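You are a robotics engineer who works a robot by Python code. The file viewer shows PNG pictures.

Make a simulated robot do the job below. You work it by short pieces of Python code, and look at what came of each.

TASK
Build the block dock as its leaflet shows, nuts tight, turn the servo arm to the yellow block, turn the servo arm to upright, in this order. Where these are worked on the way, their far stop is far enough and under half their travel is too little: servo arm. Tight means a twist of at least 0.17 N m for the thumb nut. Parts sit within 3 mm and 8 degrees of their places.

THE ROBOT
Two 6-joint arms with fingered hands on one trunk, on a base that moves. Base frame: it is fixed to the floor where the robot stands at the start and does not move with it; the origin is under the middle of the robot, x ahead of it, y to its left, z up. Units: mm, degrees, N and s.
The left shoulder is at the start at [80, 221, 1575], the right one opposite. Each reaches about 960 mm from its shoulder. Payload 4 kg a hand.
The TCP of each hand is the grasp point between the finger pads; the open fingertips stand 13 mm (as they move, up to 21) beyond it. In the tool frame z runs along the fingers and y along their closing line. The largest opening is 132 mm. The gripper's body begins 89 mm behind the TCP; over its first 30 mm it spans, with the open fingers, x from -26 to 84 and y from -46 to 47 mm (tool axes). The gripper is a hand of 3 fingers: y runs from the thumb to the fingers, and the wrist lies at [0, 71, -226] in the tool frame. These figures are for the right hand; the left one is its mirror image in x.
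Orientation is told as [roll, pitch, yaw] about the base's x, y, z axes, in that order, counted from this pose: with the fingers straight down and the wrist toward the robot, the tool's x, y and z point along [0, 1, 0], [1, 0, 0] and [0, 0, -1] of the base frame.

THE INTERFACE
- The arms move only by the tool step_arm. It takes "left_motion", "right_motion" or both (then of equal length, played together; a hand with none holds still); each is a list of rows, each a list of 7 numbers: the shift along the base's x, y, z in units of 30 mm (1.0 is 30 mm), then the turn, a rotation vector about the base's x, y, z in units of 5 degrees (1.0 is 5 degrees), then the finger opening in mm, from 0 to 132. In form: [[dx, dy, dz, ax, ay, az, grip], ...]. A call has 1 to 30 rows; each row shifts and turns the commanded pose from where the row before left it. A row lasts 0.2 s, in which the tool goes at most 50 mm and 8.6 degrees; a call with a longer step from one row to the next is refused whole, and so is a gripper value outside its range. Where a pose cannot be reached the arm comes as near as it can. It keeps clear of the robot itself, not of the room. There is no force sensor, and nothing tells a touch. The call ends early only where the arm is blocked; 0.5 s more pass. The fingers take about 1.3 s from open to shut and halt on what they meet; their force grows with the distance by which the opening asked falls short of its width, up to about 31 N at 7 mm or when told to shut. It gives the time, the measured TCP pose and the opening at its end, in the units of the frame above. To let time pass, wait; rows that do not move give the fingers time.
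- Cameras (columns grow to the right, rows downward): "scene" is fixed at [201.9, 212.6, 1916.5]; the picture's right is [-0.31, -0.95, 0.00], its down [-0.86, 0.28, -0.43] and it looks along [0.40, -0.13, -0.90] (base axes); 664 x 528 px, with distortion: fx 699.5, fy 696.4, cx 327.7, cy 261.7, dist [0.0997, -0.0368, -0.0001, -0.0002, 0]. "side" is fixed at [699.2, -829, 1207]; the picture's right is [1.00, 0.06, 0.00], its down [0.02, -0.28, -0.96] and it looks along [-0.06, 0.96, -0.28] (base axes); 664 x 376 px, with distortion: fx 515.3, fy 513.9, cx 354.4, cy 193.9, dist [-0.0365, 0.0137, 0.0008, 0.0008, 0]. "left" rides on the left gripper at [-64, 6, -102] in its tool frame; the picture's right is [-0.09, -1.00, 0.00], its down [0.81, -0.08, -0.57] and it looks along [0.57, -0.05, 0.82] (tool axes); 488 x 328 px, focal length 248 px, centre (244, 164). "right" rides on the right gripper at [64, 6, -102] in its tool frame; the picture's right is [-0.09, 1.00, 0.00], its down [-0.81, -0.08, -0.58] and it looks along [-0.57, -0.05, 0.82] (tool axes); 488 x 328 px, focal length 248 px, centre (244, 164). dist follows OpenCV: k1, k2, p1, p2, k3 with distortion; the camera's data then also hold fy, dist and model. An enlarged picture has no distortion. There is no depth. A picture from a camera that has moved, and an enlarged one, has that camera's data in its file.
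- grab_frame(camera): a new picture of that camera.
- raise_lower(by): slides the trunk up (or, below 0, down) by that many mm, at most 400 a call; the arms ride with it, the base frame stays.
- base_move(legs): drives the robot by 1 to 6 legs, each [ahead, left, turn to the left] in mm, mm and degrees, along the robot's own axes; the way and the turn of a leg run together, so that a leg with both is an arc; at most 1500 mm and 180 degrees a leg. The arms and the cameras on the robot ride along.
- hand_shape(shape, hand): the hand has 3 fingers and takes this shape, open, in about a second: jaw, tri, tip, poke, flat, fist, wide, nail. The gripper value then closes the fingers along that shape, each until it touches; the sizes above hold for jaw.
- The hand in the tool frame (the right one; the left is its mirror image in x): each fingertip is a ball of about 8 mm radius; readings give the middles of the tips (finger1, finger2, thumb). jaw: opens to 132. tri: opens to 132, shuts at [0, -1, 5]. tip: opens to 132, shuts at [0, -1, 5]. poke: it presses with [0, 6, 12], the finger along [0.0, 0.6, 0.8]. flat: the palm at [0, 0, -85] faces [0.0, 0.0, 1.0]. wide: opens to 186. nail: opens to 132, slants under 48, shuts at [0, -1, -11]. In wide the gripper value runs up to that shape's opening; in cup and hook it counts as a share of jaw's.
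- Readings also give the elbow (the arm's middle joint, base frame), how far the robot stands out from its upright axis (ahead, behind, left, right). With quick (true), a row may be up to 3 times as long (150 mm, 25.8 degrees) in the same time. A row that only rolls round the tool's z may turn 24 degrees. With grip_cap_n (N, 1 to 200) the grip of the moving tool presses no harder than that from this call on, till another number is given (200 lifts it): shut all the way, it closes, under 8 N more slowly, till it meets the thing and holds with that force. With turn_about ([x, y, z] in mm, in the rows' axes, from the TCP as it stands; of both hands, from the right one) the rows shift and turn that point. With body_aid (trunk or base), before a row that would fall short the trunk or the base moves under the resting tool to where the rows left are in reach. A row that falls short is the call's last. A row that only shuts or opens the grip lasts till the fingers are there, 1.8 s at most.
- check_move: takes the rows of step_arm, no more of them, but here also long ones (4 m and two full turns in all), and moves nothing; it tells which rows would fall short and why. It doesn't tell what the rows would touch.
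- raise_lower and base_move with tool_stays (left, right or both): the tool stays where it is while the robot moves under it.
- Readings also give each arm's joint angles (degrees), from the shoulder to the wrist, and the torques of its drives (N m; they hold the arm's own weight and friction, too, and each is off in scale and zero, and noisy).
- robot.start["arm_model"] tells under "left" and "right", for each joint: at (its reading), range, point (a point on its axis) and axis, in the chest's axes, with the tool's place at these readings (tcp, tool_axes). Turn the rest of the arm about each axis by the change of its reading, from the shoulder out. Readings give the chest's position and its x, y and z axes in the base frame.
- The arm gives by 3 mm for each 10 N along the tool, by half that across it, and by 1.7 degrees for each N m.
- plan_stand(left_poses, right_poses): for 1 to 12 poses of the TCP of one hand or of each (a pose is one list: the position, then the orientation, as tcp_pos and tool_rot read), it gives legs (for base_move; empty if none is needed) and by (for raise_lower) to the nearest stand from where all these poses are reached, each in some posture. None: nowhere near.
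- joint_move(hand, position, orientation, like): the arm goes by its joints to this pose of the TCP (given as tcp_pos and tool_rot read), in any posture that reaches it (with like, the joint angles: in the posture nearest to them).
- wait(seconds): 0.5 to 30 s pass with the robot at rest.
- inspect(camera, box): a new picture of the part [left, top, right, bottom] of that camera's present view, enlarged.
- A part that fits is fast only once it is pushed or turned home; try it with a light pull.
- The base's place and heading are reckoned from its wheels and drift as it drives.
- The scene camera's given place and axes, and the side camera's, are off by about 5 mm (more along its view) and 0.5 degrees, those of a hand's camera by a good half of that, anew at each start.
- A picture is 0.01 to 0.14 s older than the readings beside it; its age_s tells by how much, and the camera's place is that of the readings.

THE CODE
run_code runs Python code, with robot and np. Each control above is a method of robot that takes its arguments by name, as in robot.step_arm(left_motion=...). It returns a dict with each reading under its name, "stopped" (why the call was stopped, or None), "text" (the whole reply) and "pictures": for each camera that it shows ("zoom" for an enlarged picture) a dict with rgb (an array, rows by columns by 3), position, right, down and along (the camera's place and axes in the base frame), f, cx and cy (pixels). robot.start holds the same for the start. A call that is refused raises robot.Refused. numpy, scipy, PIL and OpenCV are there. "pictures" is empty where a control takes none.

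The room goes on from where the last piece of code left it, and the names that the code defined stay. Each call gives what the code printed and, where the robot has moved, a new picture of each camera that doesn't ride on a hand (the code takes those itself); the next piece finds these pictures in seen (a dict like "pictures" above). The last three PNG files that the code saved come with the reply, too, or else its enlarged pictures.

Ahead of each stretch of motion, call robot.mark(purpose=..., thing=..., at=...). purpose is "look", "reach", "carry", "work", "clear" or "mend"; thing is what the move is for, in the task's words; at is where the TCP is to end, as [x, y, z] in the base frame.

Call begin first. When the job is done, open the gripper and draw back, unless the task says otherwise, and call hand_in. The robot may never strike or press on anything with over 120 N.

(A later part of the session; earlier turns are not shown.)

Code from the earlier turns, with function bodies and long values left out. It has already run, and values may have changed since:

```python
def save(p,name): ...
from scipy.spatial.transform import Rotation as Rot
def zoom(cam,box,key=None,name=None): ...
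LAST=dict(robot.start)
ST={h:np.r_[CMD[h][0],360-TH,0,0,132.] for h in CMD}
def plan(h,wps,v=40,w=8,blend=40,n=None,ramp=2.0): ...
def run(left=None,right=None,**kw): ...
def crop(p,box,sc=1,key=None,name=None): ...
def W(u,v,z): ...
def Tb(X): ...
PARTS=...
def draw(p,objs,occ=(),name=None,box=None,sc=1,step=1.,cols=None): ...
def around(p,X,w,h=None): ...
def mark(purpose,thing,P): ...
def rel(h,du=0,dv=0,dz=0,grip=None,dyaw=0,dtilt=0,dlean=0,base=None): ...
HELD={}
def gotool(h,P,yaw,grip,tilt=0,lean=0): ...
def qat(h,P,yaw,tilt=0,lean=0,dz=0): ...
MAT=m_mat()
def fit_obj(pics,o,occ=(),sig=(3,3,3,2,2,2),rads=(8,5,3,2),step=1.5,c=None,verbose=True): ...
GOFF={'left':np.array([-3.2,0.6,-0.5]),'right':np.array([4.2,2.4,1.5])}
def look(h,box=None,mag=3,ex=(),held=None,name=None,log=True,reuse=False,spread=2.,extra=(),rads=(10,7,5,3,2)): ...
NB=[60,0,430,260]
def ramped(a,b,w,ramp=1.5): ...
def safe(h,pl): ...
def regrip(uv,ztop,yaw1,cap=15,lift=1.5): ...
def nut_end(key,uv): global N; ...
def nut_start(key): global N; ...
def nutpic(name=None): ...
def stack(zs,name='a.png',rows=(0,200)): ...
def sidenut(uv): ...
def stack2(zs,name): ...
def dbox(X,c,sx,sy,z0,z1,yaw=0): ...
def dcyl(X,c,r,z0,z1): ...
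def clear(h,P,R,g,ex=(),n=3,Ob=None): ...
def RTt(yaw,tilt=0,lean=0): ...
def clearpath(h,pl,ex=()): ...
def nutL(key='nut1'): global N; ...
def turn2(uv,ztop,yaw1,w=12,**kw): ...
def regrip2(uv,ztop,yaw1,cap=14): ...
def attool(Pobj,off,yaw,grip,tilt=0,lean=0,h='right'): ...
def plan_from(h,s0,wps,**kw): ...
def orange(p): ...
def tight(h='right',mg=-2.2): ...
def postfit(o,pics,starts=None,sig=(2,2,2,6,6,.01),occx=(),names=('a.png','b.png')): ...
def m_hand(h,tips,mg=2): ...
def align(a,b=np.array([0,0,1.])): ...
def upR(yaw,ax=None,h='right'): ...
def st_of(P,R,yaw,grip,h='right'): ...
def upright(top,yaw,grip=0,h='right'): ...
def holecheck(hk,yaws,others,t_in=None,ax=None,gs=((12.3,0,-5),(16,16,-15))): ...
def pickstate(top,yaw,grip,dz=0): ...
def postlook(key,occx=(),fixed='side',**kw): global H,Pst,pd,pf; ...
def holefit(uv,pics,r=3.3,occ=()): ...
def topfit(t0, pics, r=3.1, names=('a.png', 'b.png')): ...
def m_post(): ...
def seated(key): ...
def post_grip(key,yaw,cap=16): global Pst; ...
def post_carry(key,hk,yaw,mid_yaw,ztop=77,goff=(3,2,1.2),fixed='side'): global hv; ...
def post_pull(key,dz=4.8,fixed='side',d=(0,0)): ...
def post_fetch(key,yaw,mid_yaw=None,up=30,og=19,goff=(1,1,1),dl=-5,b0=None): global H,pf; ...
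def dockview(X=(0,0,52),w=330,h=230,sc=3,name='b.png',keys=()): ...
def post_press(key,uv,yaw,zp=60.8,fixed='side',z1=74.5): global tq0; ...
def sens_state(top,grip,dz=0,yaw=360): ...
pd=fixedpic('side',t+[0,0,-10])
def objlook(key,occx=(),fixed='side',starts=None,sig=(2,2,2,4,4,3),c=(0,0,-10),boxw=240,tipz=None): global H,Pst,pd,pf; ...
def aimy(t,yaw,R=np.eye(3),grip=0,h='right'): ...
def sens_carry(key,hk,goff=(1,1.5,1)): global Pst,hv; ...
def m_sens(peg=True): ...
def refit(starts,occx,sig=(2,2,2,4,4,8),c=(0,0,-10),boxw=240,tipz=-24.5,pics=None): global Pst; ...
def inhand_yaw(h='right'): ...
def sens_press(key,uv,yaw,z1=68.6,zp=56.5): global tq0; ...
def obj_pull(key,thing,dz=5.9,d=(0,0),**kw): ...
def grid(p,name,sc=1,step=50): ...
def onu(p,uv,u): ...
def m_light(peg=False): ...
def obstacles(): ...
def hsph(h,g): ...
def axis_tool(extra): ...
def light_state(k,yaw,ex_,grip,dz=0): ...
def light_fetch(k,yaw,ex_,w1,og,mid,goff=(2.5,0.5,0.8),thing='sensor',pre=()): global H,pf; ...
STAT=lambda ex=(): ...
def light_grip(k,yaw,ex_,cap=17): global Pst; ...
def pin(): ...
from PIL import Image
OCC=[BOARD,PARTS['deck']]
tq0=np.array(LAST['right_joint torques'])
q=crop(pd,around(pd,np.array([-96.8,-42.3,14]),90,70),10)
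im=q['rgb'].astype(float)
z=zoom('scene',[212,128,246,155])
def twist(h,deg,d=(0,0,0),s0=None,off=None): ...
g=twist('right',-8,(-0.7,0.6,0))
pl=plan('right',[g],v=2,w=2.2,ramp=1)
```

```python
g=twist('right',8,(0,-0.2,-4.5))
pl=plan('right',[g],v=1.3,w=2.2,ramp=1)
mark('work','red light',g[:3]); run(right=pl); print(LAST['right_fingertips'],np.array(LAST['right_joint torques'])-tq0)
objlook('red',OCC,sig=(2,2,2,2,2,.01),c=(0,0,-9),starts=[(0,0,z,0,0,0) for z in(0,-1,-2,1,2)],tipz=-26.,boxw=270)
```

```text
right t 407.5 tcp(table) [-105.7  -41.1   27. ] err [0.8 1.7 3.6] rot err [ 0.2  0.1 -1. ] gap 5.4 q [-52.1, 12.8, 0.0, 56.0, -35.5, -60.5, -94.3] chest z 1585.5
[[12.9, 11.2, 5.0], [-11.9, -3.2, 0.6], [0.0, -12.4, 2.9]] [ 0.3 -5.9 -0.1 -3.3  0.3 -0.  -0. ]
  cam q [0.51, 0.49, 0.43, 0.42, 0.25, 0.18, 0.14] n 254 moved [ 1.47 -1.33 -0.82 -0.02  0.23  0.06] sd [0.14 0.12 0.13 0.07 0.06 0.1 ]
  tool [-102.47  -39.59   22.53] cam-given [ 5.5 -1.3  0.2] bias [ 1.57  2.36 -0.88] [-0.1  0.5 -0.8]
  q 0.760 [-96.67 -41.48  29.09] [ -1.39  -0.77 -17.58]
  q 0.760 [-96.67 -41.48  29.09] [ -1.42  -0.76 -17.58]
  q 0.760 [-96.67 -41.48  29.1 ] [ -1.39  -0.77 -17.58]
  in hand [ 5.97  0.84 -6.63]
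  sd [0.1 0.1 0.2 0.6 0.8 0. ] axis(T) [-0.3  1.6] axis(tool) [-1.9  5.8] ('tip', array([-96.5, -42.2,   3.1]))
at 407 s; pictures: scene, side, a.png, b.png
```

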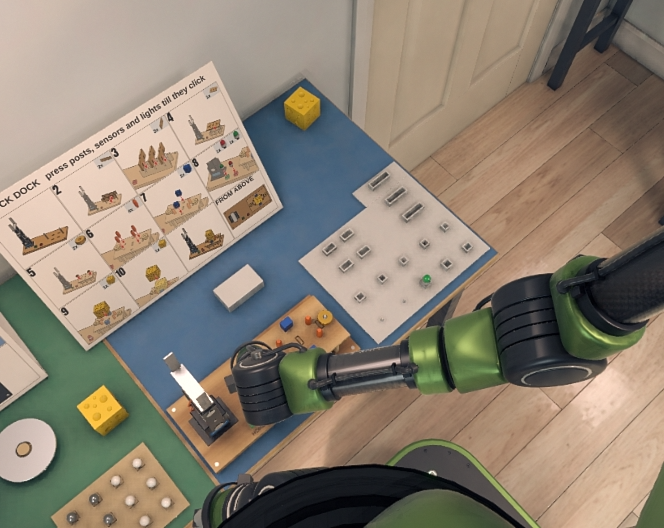

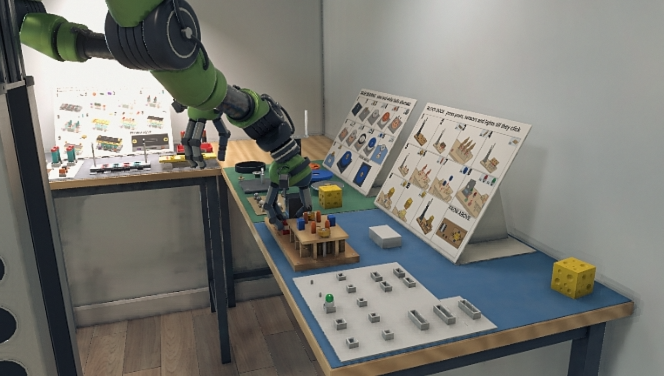

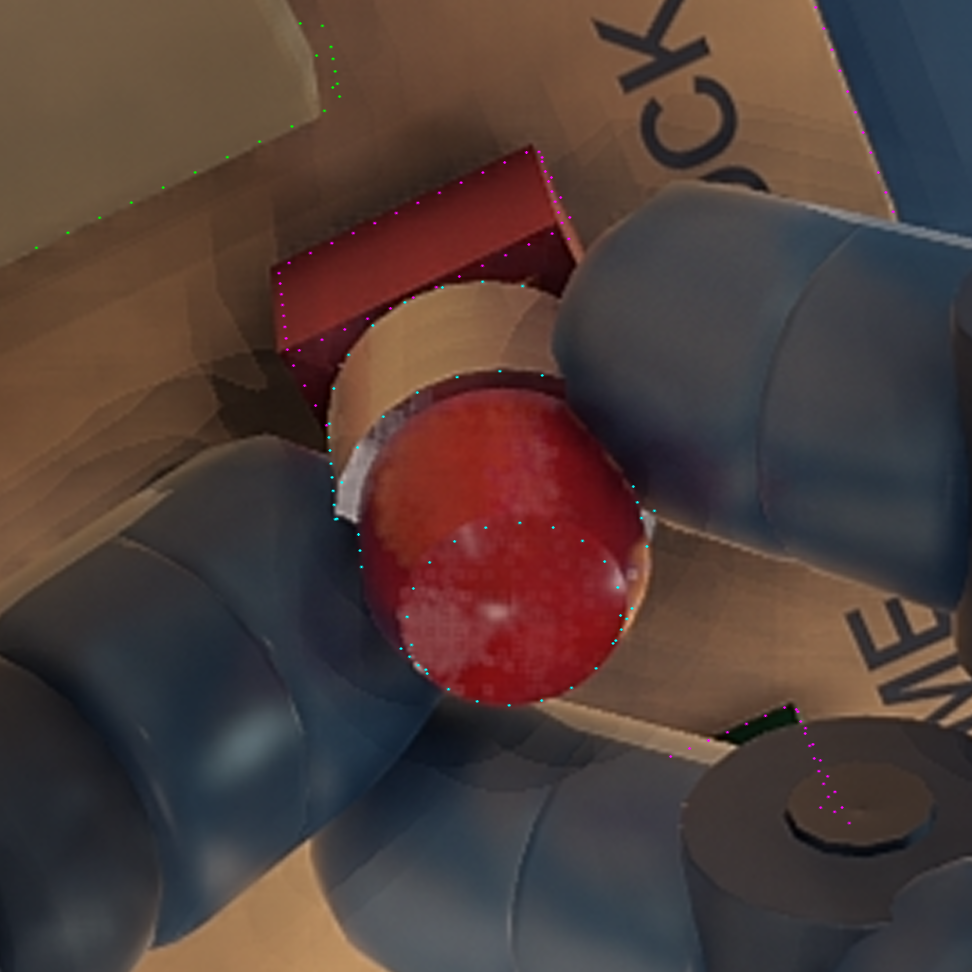

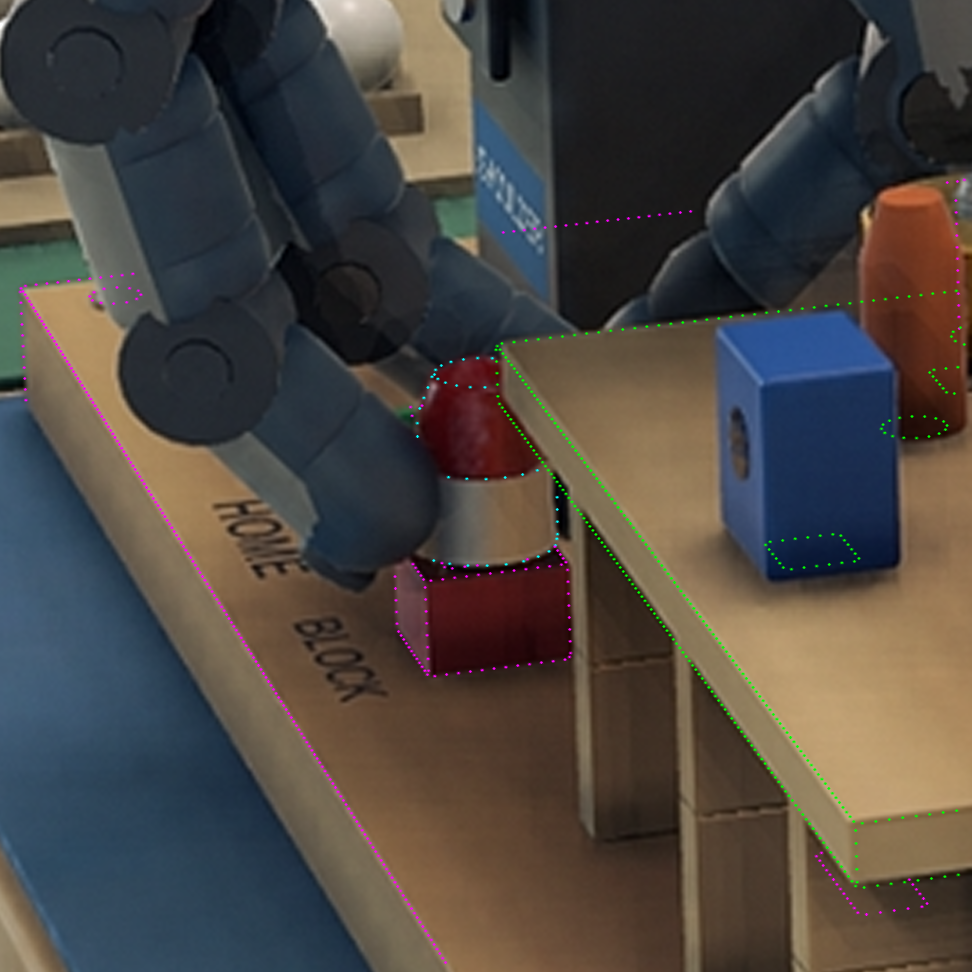

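```python
g=rel('right',0,-0.4,-2.8)
mark('work','red light',g[:3]); run(right=plan('right',[g],v=1.5,ramp=1)); print(LAST['right_fingertips'],np.array(LAST['right_joint torques'])-tq0)
objlook('red',OCC,sig=(2,2,2,2,2,.01),c=(0,0,-9),starts=[(0,0,z,0,0,0) for z in(0,-1,-2,1,2)],tipz=-26.,boxw=270)
```

```text
right t 408.2 tcp(table) [-104.8  -41.8   25.9] err [0.5 0.8 5.3] rot err [ 0.3  0.1 -0.9] gap 5.4 q [-52.1, 12.9, 0.0, 55.5, -35.6, -60.1, -94.1] chest z 1586.2
[[12.9, 11.2, 5.0], [-11.9, -3.2, 0.6], [0.0, -12.4, 2.9]] [ 0.9 -6.  -0.7 -4.3  0.1  0.1  0.1]
  cam q [0.52, 0.51, 0.5, 0.47, 0.43, 0.31, 0.25] n 238 moved [ 0.4   0.15 -0.93 -0.11  0.29  0.05] sd [0.14 0.12 0.12 0.06 0.06 0.1 ]
  tool [-102.48  -39.47   21.29] cam-given [4.4 0.2 0.1] bias [1.56 2.88 0.68] [-0.2  0.6 -0.7]
  q 0.728 [-96.65 -41.39  28.16] [ -2.11  -0.47 -17.47]
  q 0.728 [-96.65 -41.39  28.17] [ -2.11  -0.46 -17.47]
  q 0.728 [-96.64 -41.39  28.17] [ -2.11  -0.46 -17.48]
  in hand [ 5.99  0.9  -6.94]
  sd [0.1 0.1 0.2 0.8 0.9 0. ] axis(T) [0.2 2.1] axis(tool) [-1.7  5.2] ('tip', array([-96.7, -42.4,   2.2]))
at 408 s; pictures: scene, side, a.png, b.png
```

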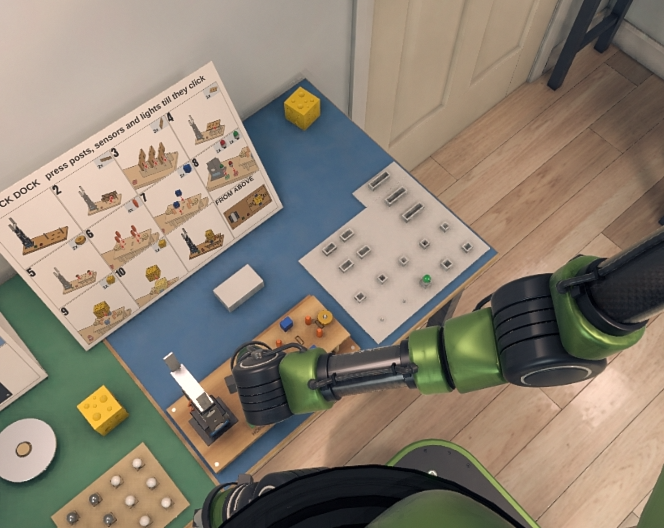

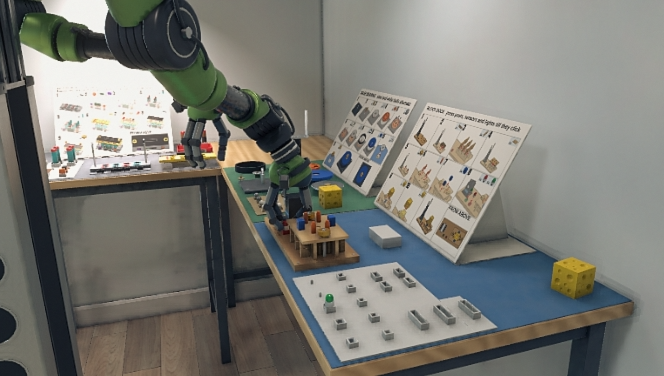

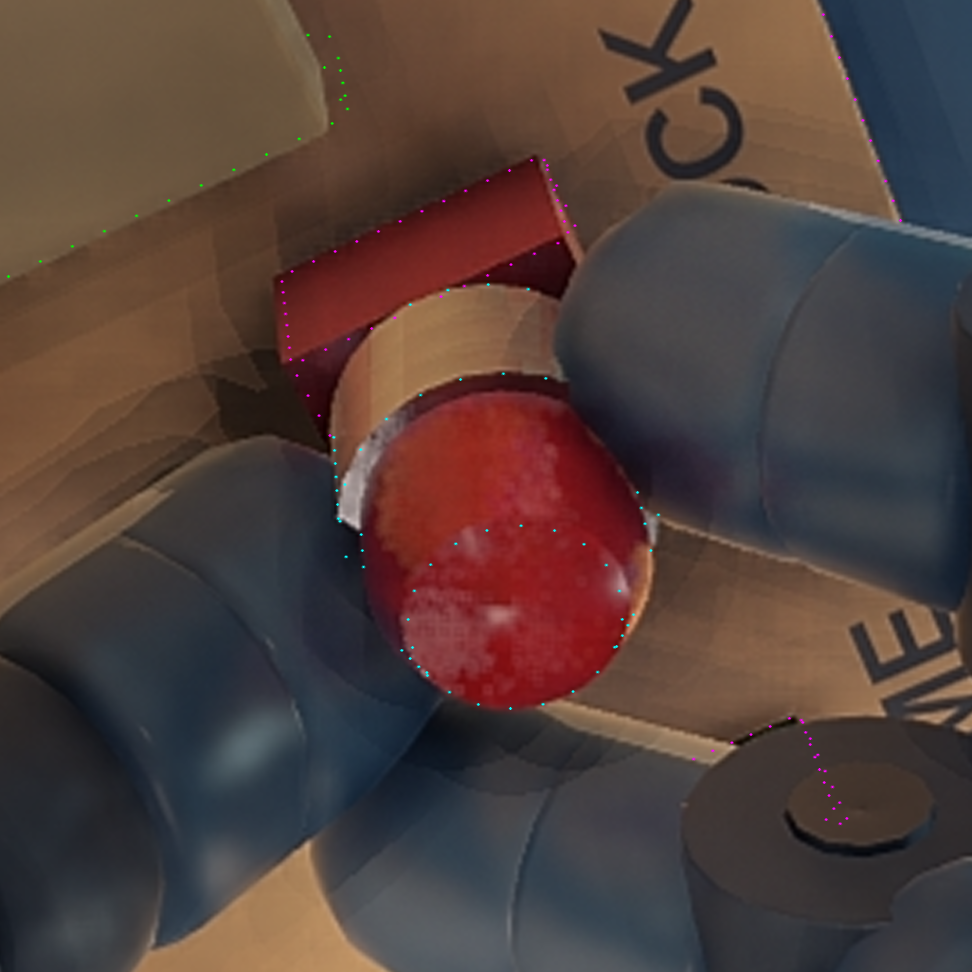

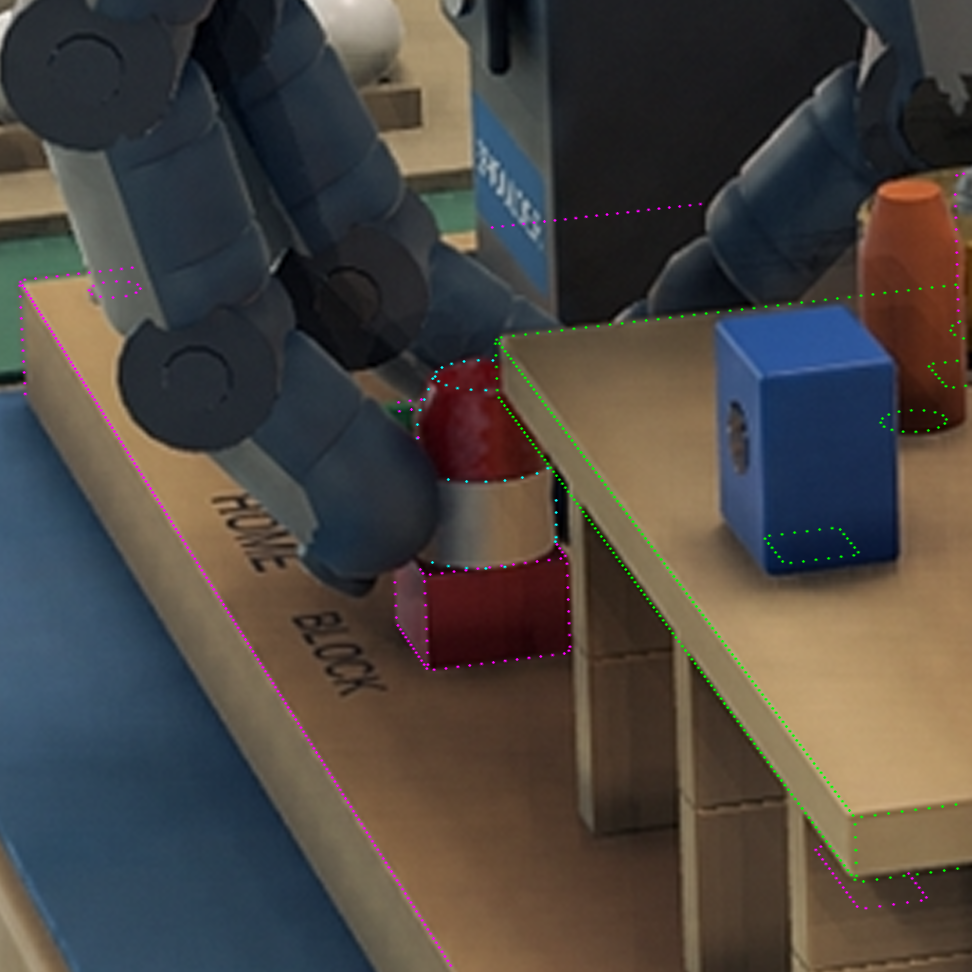

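```python
obj_pull('red','red light',dz=6.2,d=(0,0.4),sig=(2,2,2,2,2,.01),c=(0,0,-9),tipz=-26.,boxw=270)
```

```text
right t 409.2 tcp(table) [-105.3  -42.3   28.2] err [-0.3  1.3  1.4] rot err [ 0.2  0.1 -0.9] gap 5.1 q [-52.1, 12.7, 0.0, 56.2, -35.4, -60.6, -94.4] chest z 1585.4
[[12.9, 11.2, 5.0], [-11.9, -3.2, 0.6], [0.0, -12.4, 2.9]] [ 0.1 -1.5  0.1 -1.1  0.1 -0.5 -0.1]
  cam q [0.52, 0.51, 0.5, 0.5, 0.42, 0.29, 0.22] n 246 moved [ 0.14 -0.33 -0.62 -0.01  0.28  0.08] sd [0.14 0.12 0.12 0.06 0.06 0.1 ]
  tool [-102.4   -39.77   22.44] cam-given [ 4.1 -0.3  0.4] bias [ 1.64  2.18 -4.37] [-0.2  0.5 -0.6]
  q 0.721 [-96.56 -41.66  28.22] [ -1.07  -0.35 -17.42]
  q 0.717 [-96.6  -41.56  28.16] [ -1.61  -0.51 -17.42]
  q 0.717 [-96.59 -41.57  28.18] [ -1.57  -0.53 -17.42]
  in hand [ 6.02  0.76 -5.85]
  sd [0.1 0.1 0.2 0.7 0.8 0. ] axis(T) [-0.   1.1] axis(tool) [-1.5  6.3] ('tip', array([-96.6, -42.2,   2.2]))
at 409 s; pictures: scene, side, a.png, b.png
```

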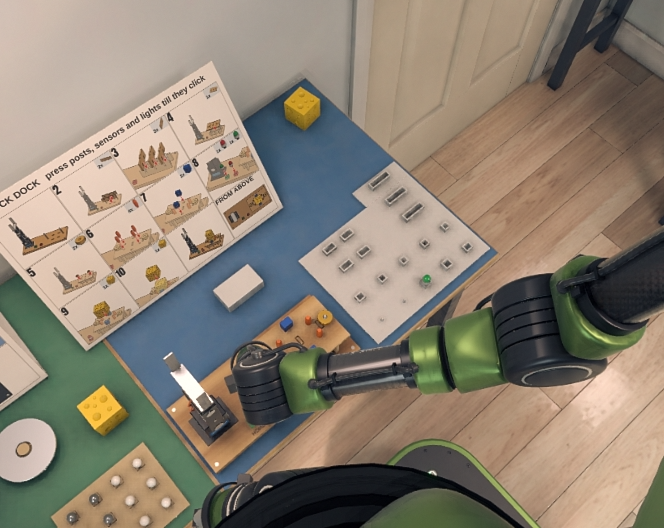

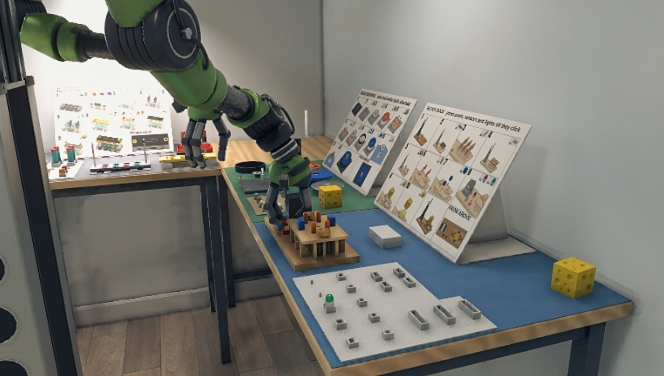

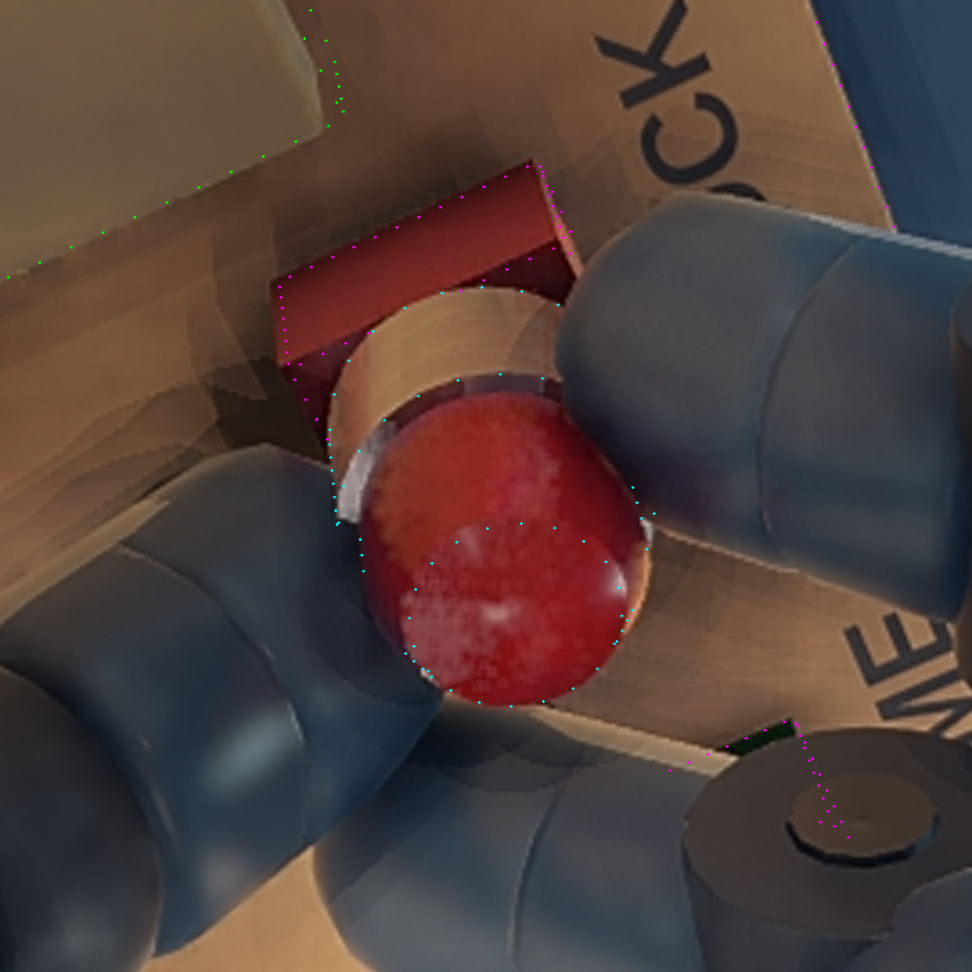

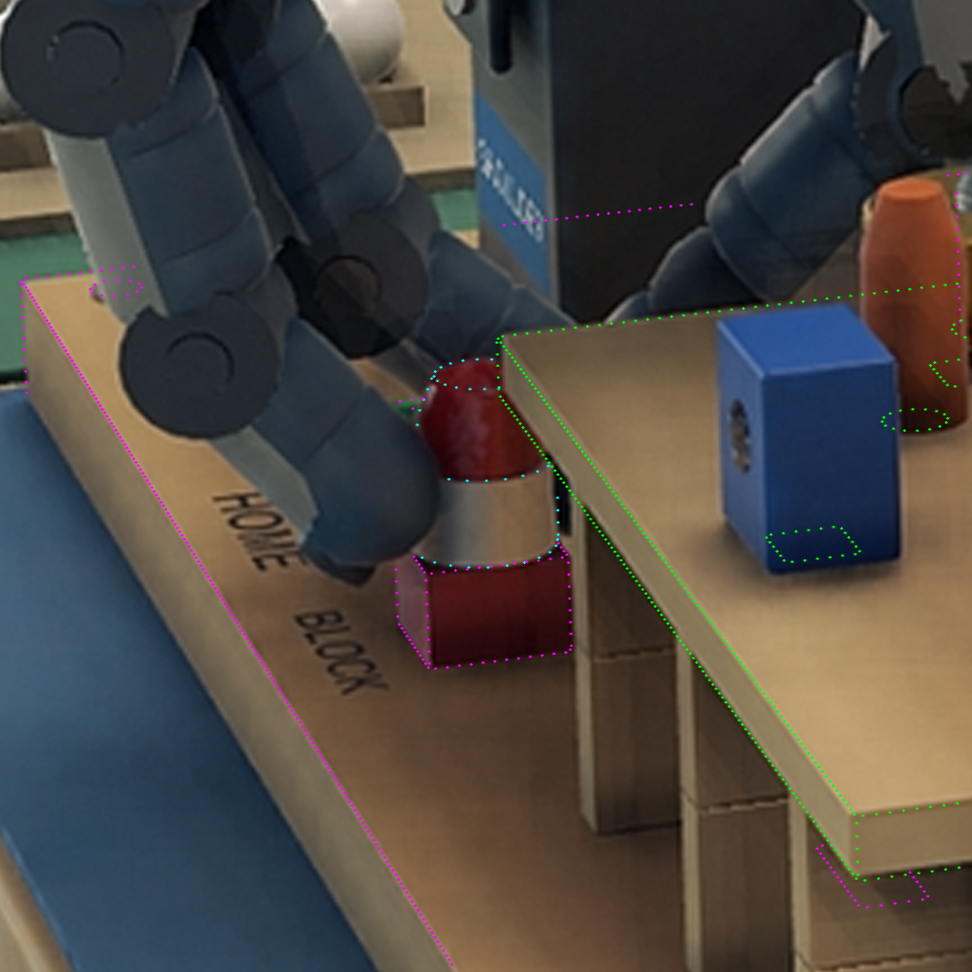

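```python
obj_pull('red','red light',dz=1.4,d=(0,0),sig=(2,2,2,2,2,.01),c=(0,0,-9),tipz=-26.,boxw=270)
```

```text
right t 409.5 tcp(table) [-105.3  -42.4   28.4] err [-0.4  1.2  0.2] rot err [ 0.2  0.1 -0.9] gap 5.0 q [-52.1, 12.6, 0.0, 56.3, -35.4, -60.6, -94.5] chest z 1585.5
[[12.9, 11.2, 5.0], [-11.9, -3.2, 0.6], [0.0, -12.4, 2.9]] [-0.9 -2.2 -0.2 -1.3  0.2 -0.7 -0.2]
  cam q [0.52, 0.52, 0.52, 0.51, 0.43, 0.25, 0.2] n 244 moved [ 0.14 -0.42 -0.65 -0.01  0.27  0.09] sd [0.14 0.12 0.12 0.06 0.06 0.1 ]
  tool [-102.37  -39.88   22.58] cam-given [ 4.1 -0.4  0.3] bias [ 1.67  2.07 -5.63] [-0.2  0.5 -0.6]
  q 0.722 [-96.55 -41.6   28.21] [ -1.47  -0.41 -17.4 ]
  q 0.721 [-96.55 -41.62  28.23] [ -1.3   -0.41 -17.4 ]
  q 0.720 [-96.57 -41.6   28.2 ] [ -1.48  -0.45 -17.4 ]
  in hand [ 5.96  0.58 -5.72]
  sd [0.1 0.1 0.2 0.7 0.8 0. ] axis(T) [0.  1.5] axis(tool) [-1.5  5.9] ('tip', array([-96.6, -42.3,   2.2]))
at 409 s; pictures: scene, side, a.png, b.png
```

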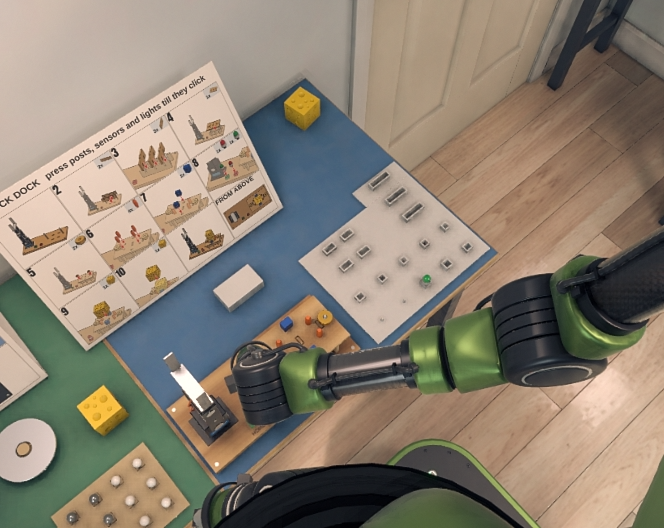

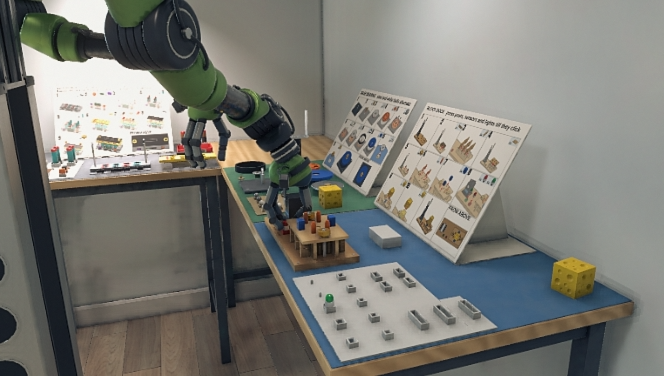

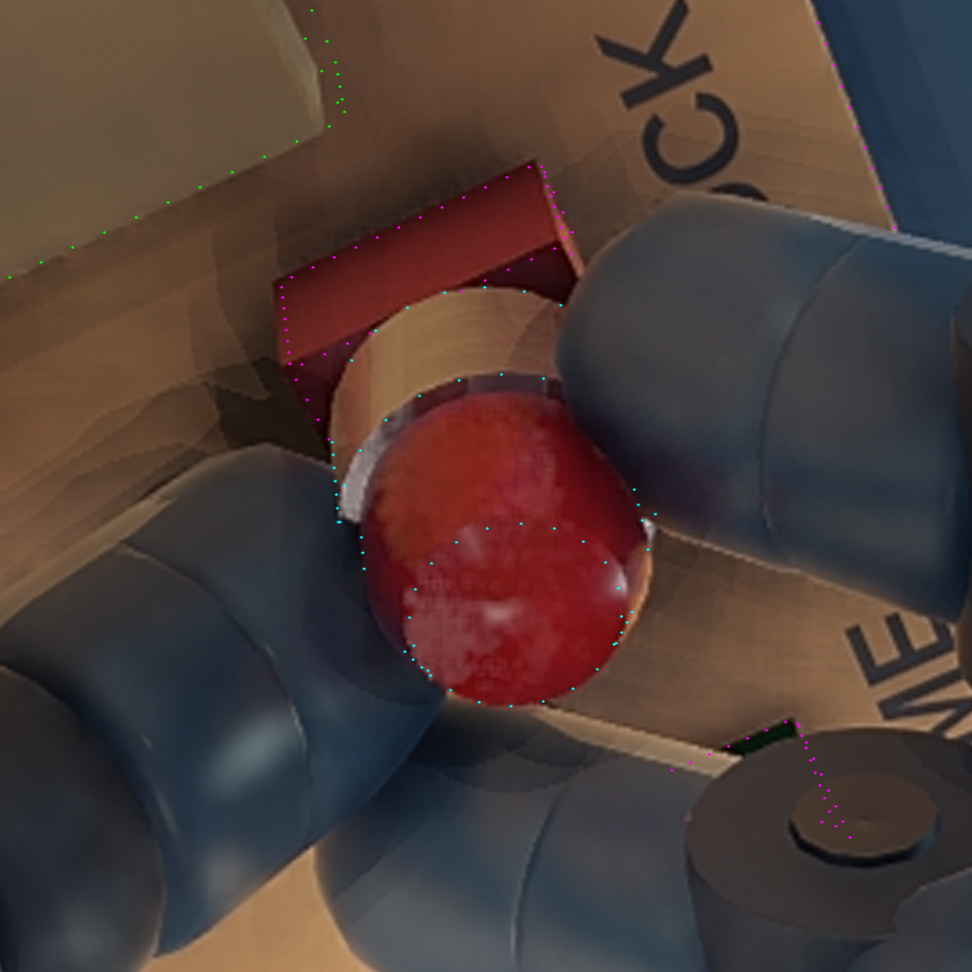

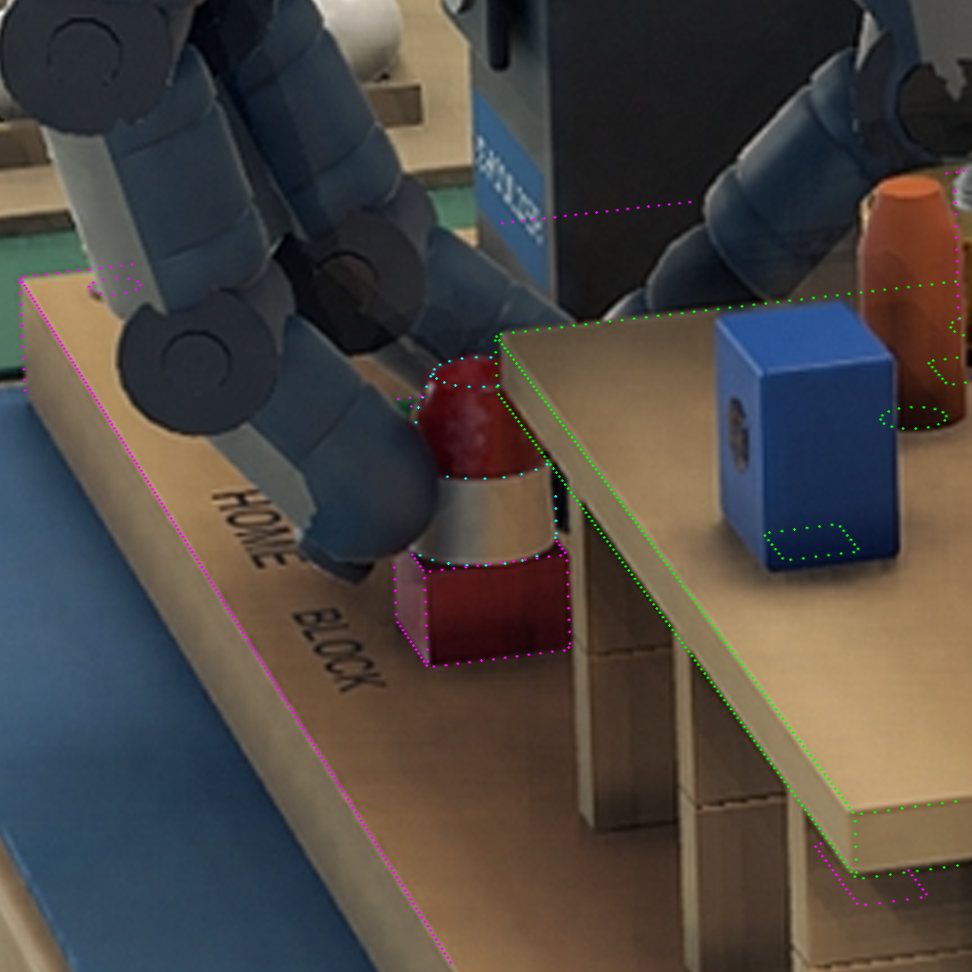

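```python
PARTS['red']=m_light().at(np.array([-96.7,-42.2,28.2]),np.eye(3))
LP=np.array([6.3,1.5,4.4])
for ex_ in (-12,-15,-18,-21):
  for yaw in (500,508,515,523,530):
    ax=axis_tool(ex_); R=upR(yaw,ax); P=np.array([-134.8,-42.3,28.2-10.2])-R@LP; s=st_of(P,R,yaw,0)
    print(ex_,yaw,s[3:6].round(1),qat('right',Tb(s[:3]),*s[3:6]),clear('right',P,R,(12.2,-3,-12.3),('green','sockG'),3),clear('right',P,R,26,('green',),2))
```

```text
-12 500 [499.9  -7.8 -10. ] [-53.  16.  50. -34. -65. -71.] [(5.0, 'servo'), (6.3, 'board'), (17.5, 'table')] [(4.5, 'board'), (5.0, 'servo')]
-12 508 [507.9  -7.8 -10. ] [-53.  16.  52. -34. -61. -79.] [(6.3, 'board'), (6.9, 'servo'), (17.5, 'table')] [(4.5, 'board'), (7.0, 'servo')]
-12 515 [514.9  -7.7 -10.1] [-52.  15.  52. -33. -57. -86.] [(6.3, 'board'), (6.6, 'servo'), (17.5, 'table')] [(4.5, 'board'), (6.6, 'servo')]
-12 523 [522.9  -7.6 -10.1] [-51.  15.  53. -31. -53. -94.] [(6.3, 'board'), (6.3, 'servo'), (17.5, 'table')] [(4.5, 'board'), (6.3, 'servo')]
-12 530 [529.9  -7.6 -10.2] [ -51.   14.   53.  -29.  -50. -102.] [(2.8, 'servo'), (6.3, 'board'), (17.5, 'table')] [(2.8, 'servo'), (4.5, 'board')]
-15 500 [499.6 -10.5 -11.4] [-52.  14.  53. -33. -63. -71.] [(6.3, 'board'), (7.2, 'servo'), (16.8, 'red')] [(4.4, 'board'), (6.7, 'sockG')]
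-15 508 [507.6 -10.4 -11.4] [-52.  14.  54. -32. -59. -79.] [(6.3, 'board'), (7.4, 'servo'), (17.5, 'table')] [(4.4, 'board'), (7.6, 'sockG')]
-15 515 [514.5 -10.4 -11.4] [-51.  13.  55. -31. -55. -86.] [(6.3, 'board'), (7.4, 'servo'), (17.5, 'table')] [(4.4, 'board'), (8.1, 'sockG')]
-15 523 [522.5 -10.3 -11.5] [-50.  13.  55. -29. -51. -95.] [(6.3, 'board'), (8.2, 'servo'), (17.5, 'table')] [(4.4, 'board'), (8.3, 'sockG')]
-15 530 [529.5 -10.3 -11.5] [ -49.   13.   55.  -26.  -48. -104.] [(6.3, 'board'), (8.7, 'servo'), (17.5, 'table')] [(4.4, 'board'), (8.1, 'sockG')]
-18 500 [499.1 -13.1 -12.8] [-52.  12.  56. -32. -60. -71.] [(6.4, 'board'), (8.0, 'servo'), (15.9, 'red')] [(4.2, 'board'), (6.7, 'sockG')]
-18 508 [507.1 -13.1 -12.8] [-51.  12.  57. -31. -56. -79.] [(6.4, 'board'), (7.6, 'servo'), (17.6, 'table')] [(4.2, 'board'), (7.6, 'sockG')]
-18 515 [514.1 -13.  -12.8] [-50.  12.  57. -29. -53. -87.] [(6.4, 'board'), (7.5, 'servo'), (17.6, 'table')] [(4.2, 'board'), (8.2, 'sockG')]
-18 523 [522.1 -13.  -12.9] [-49.  12.  57. -26. -49. -97.] [(6.4, 'board'), (8.2, 'servo'), (17.6, 'table')] [(4.2, 'board'), (8.4, 'sockG')]
-18 530 [529.1 -12.9 -12.9] [ -48.   12.   56.  -23.  -46. -106.] [(6.4, 'board'), (8.4, 'servo'), (17.6, 'table')] [(4.2, 'board'), (8.2, 'servo')]
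-21 500 [498.6 -15.8 -14.2] [-51.  10.  58. -31. -58. -70.] [(6.5, 'board'), (8.5, 'servo'), (15.1, 'red')] [(4.1, 'board'), (6.6, 'sockG')]
-21 508 [506.6 -15.7 -14.2] [-50.  10.  58. -30. -54. -79.] [(6.5, 'board'), (7.7, 'servo'), (17.7, 'table')] [(4.1, 'board'), (7.5, 'sockG')]
-21 515 [513.6 -15.7 -14.3] [-49.  10.  58. -27. -50. -88.] [(6.5, 'board'), (7.6, 'servo'), (17.7, 'table')] [(4.1, 'board'), (8.1, 'sockG')]
-21 523 [521.6 -15.6 -14.3] [-48.  11.  58. -24. -46. -98.] [(6.5, 'board'), (8.2, 'servo'), (17.7, 'table')] [(4.1, 'board'), (8.4, 'sockG')]
-21 530 [528.6 -15.6 -14.4] [ -47.   11.   57.  -20.  -43. -108.] [(6.5, 'board'), (8.2, 'servo'), (17.7, 'table')] [(4.1, 'board'), (7.9, 'servo')]
at 409 s; pictures: none, as the robot has not moved
```

```python
EX=-16
w1=rel('right',0,-3,58,grip=26)
pre=[gotool('right',[-40,-62,108],512,28,-3,-8)]
pl,w1,w4=light_fetch('green',468,EX,w1,26,482,pre=pre)
print(np.array([Tb(s[:3]) for s in pl]).round(0).tolist()); print(w4)
```

```text
right 17 rows; qmin [ -52.  -18.    0.   56.  -35.  -77. -102.] qmax [  3.  13.   0. 100. -26. -52. -94.] maxstep 9.0
  clear [('red', (5.5, 0)), ('green', (5.9, 16)), ('board', (6.2, 0)), ('sockR', (7.2, 0)), ('sockG', (7.9, 0))]
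[[-104.0, -42.0, 28.0], [-104.0, -42.0, 35.0], [-104.0, -43.0, 55.0], [-99.0, -46.0, 87.0], [-70.0, -55.0, 101.0], [-40.0, -62.0, 111.0], [-6.0, -61.0, 110.0], [27.0, -58.0, 107.0], [60.0, -55.0, 104.0], [93.0, -52.0, 101.0], [126.0, -49.0, 98.0], [158.0, -47.0, 91.0], [190.0, -46.0, 81.0], [220.0, -46.0, 68.0], [241.0, -46.0, 44.0], [241.0, -46.0, 24.0], [241.0, -46.0, 18.0]]
[ 629.5 -102.5  825.5  467.4  -11.7  -11.8   28. ]
at 409 s; pictures: none, as the robot has not moved
```

```python
mark('clear','red light',w1[:3]); run(right=pl[:1])
mark('reach','green light',w4[:3]); run(right=pl[1:])
GOFF['right']=np.array([2.5,0.5,0.8]); pf,H=look('right',box=NB)
o=PARTS['green'].at(PARTS['green'].t.copy(),PARTS['green'].R.copy()); o=fit_obj([pf],o,[H],sig=(2,2,.05,.01,.01,.01),rads=(8,5,3,2),step=.8)
print(H.R.T@(o.t-[0,0,10.2]-H.t), LAST['right_fingertips']); draw(pf,[o,MAT],[H],'a.png',box=around(pf,o.t+[0,0,-10],330,300),sc=3)
q=dockview(X=(-96,-42,22),keys=('red',),w=200,h=140,sc=4)
```

```text
right t 410.8 tcp(table) [-105.   -42.6   29. ] err [-0.7  1.   0.8] rot err [ 0.1  0.3 -0.7] gap 26.5 q [-52.1, 12.4, 0.0, 56.7, -35.2, -60.9, -94.7] chest z 1585.5
right t 414.6 tcp(table) [240.5 -47.1  18.9] err [-1.5  0.4  1.4] rot err [ 0.2  0.3 -0.8] gap 27.7 q [2.7, -14.5, 0.0, 84.0, -28.5, -52.5, -92.7] chest z 1586.4
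  cam q [0.65, 0.59, 0.59, 0.59, 0.53, 0.52, 0.28] n 420 moved [ 0.06 -1.92 -0.59  0.09 -0.02  0.07] sd [0.15 0.09 0.23 0.05 0.06 0.04]
  tool [242.66 -44.03  13.  ] cam-given [ 2.6 -1.4  0.2] bias [ 1.75  1.64 -4.5 ] [-0.2  0.5 -0.7]
  fit: t [243.12 -50.14  16.93] rot [ 0.01 -0.   -0.  ] n [98] med 0.17 sd [0.07 0.1  0.1  0.02 0.02 0.02]
[7.1 0.2 5.1] [[12.3, 21.2, 5.7], [-12.7, 21.6, 5.3], [-0.1, -23.4, 3.9]]
  q 0.850 [-96.7  -42.09  27.95] [ 0.13 -0.02  0.  ]
  q 0.850 [-96.7  -42.09  27.95] [ 0.1  -0.01  0.  ]
at 415 s; pictures: scene, side, a.png, b.png
```

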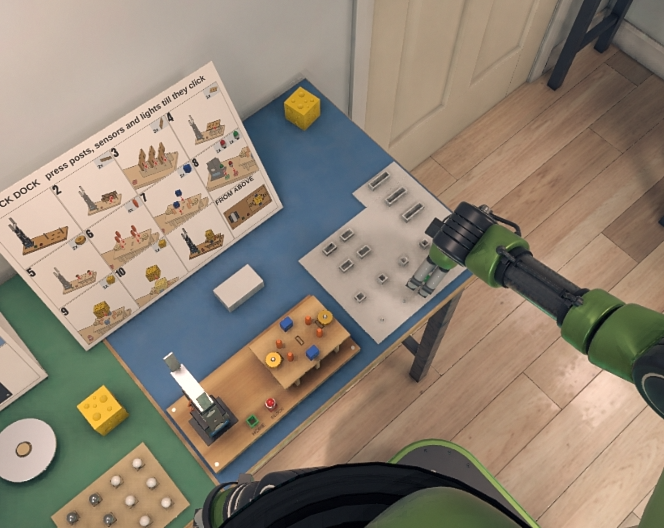

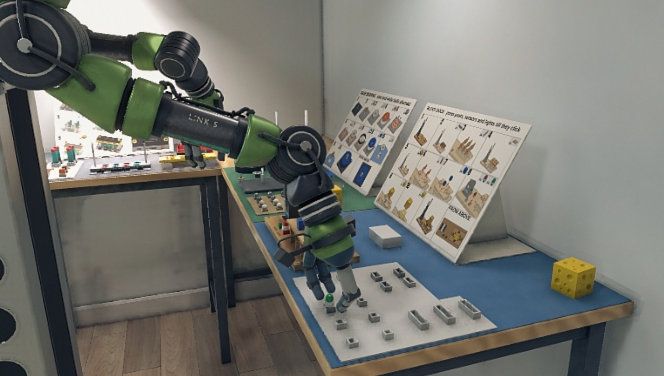

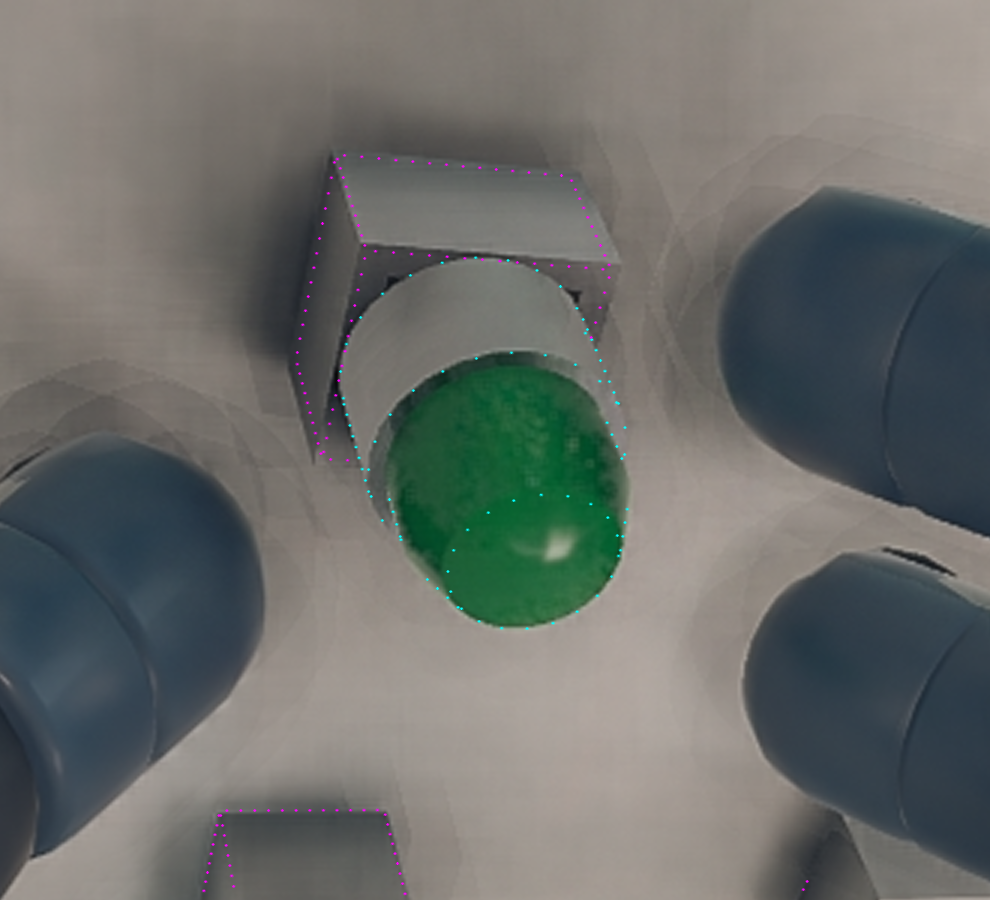

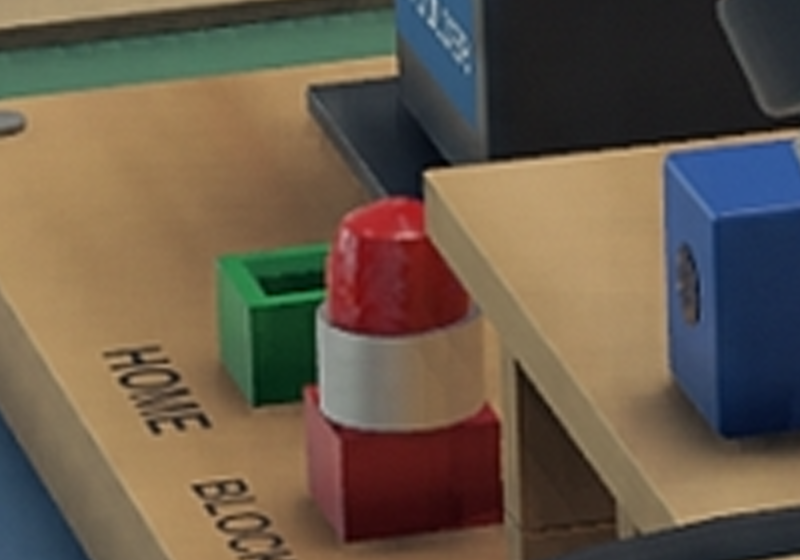

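```python
LP=np.array([6.4,0.7,4.4]); light_grip('green',468,EX)
print(HELD['right'][0])
```

```text
right t 416.3 tcp(table) [240.6 -46.3  17.8] err [-0.2  0.8  1.2] rot err [ 0.3  0.3 -1.1] gap 8.2 q [3.0, -14.5, 0.0, 83.8, -28.5, -52.2, -92.9] chest z 1586.4
[[12.1, 13.2, 4.7], [-12.4, 5.8, 4.6], [-0.2, -16.2, 3.7]]
  cam q [0.66, 0.63, 0.61, 0.6, 0.53, 0.52, 0.49] n 328 moved [-0.08 -1.05 -1.21  0.17 -0.03 -0.06] sd [0.22 0.1  0.29 0.06 0.08 0.04]
  tool [243.24 -44.03  11.73] cam-given [ 2.4 -0.6 -0.4] bias [ 1.84  2.14 -4.86] [-0.1  0.4 -0.9]
  q 0.469 [245.42 -48.76  17.06] [-12.78  -4.51 -70.99]
  q 0.417 [244.8  -48.76  16.78] [-10.77  -4.74 -71.28]
  q 0.388 [242.15 -48.45  15.65] [ -1.22   0.04 -72.15]
  in hand [ 3.97  0.61 -6.28]
  sd [0.1 0.1 0.2 1.1 1.2 0. ] axis(T) [10.6  8.3] axis(tool) [-16.1  -0.8] 
  pinch point [6.8 0.8 3.5] off line (+ outward) -0.08
[ 4.   0.6 -6.3]
at 416 s; pictures: scene, side, a.png, b.png
```

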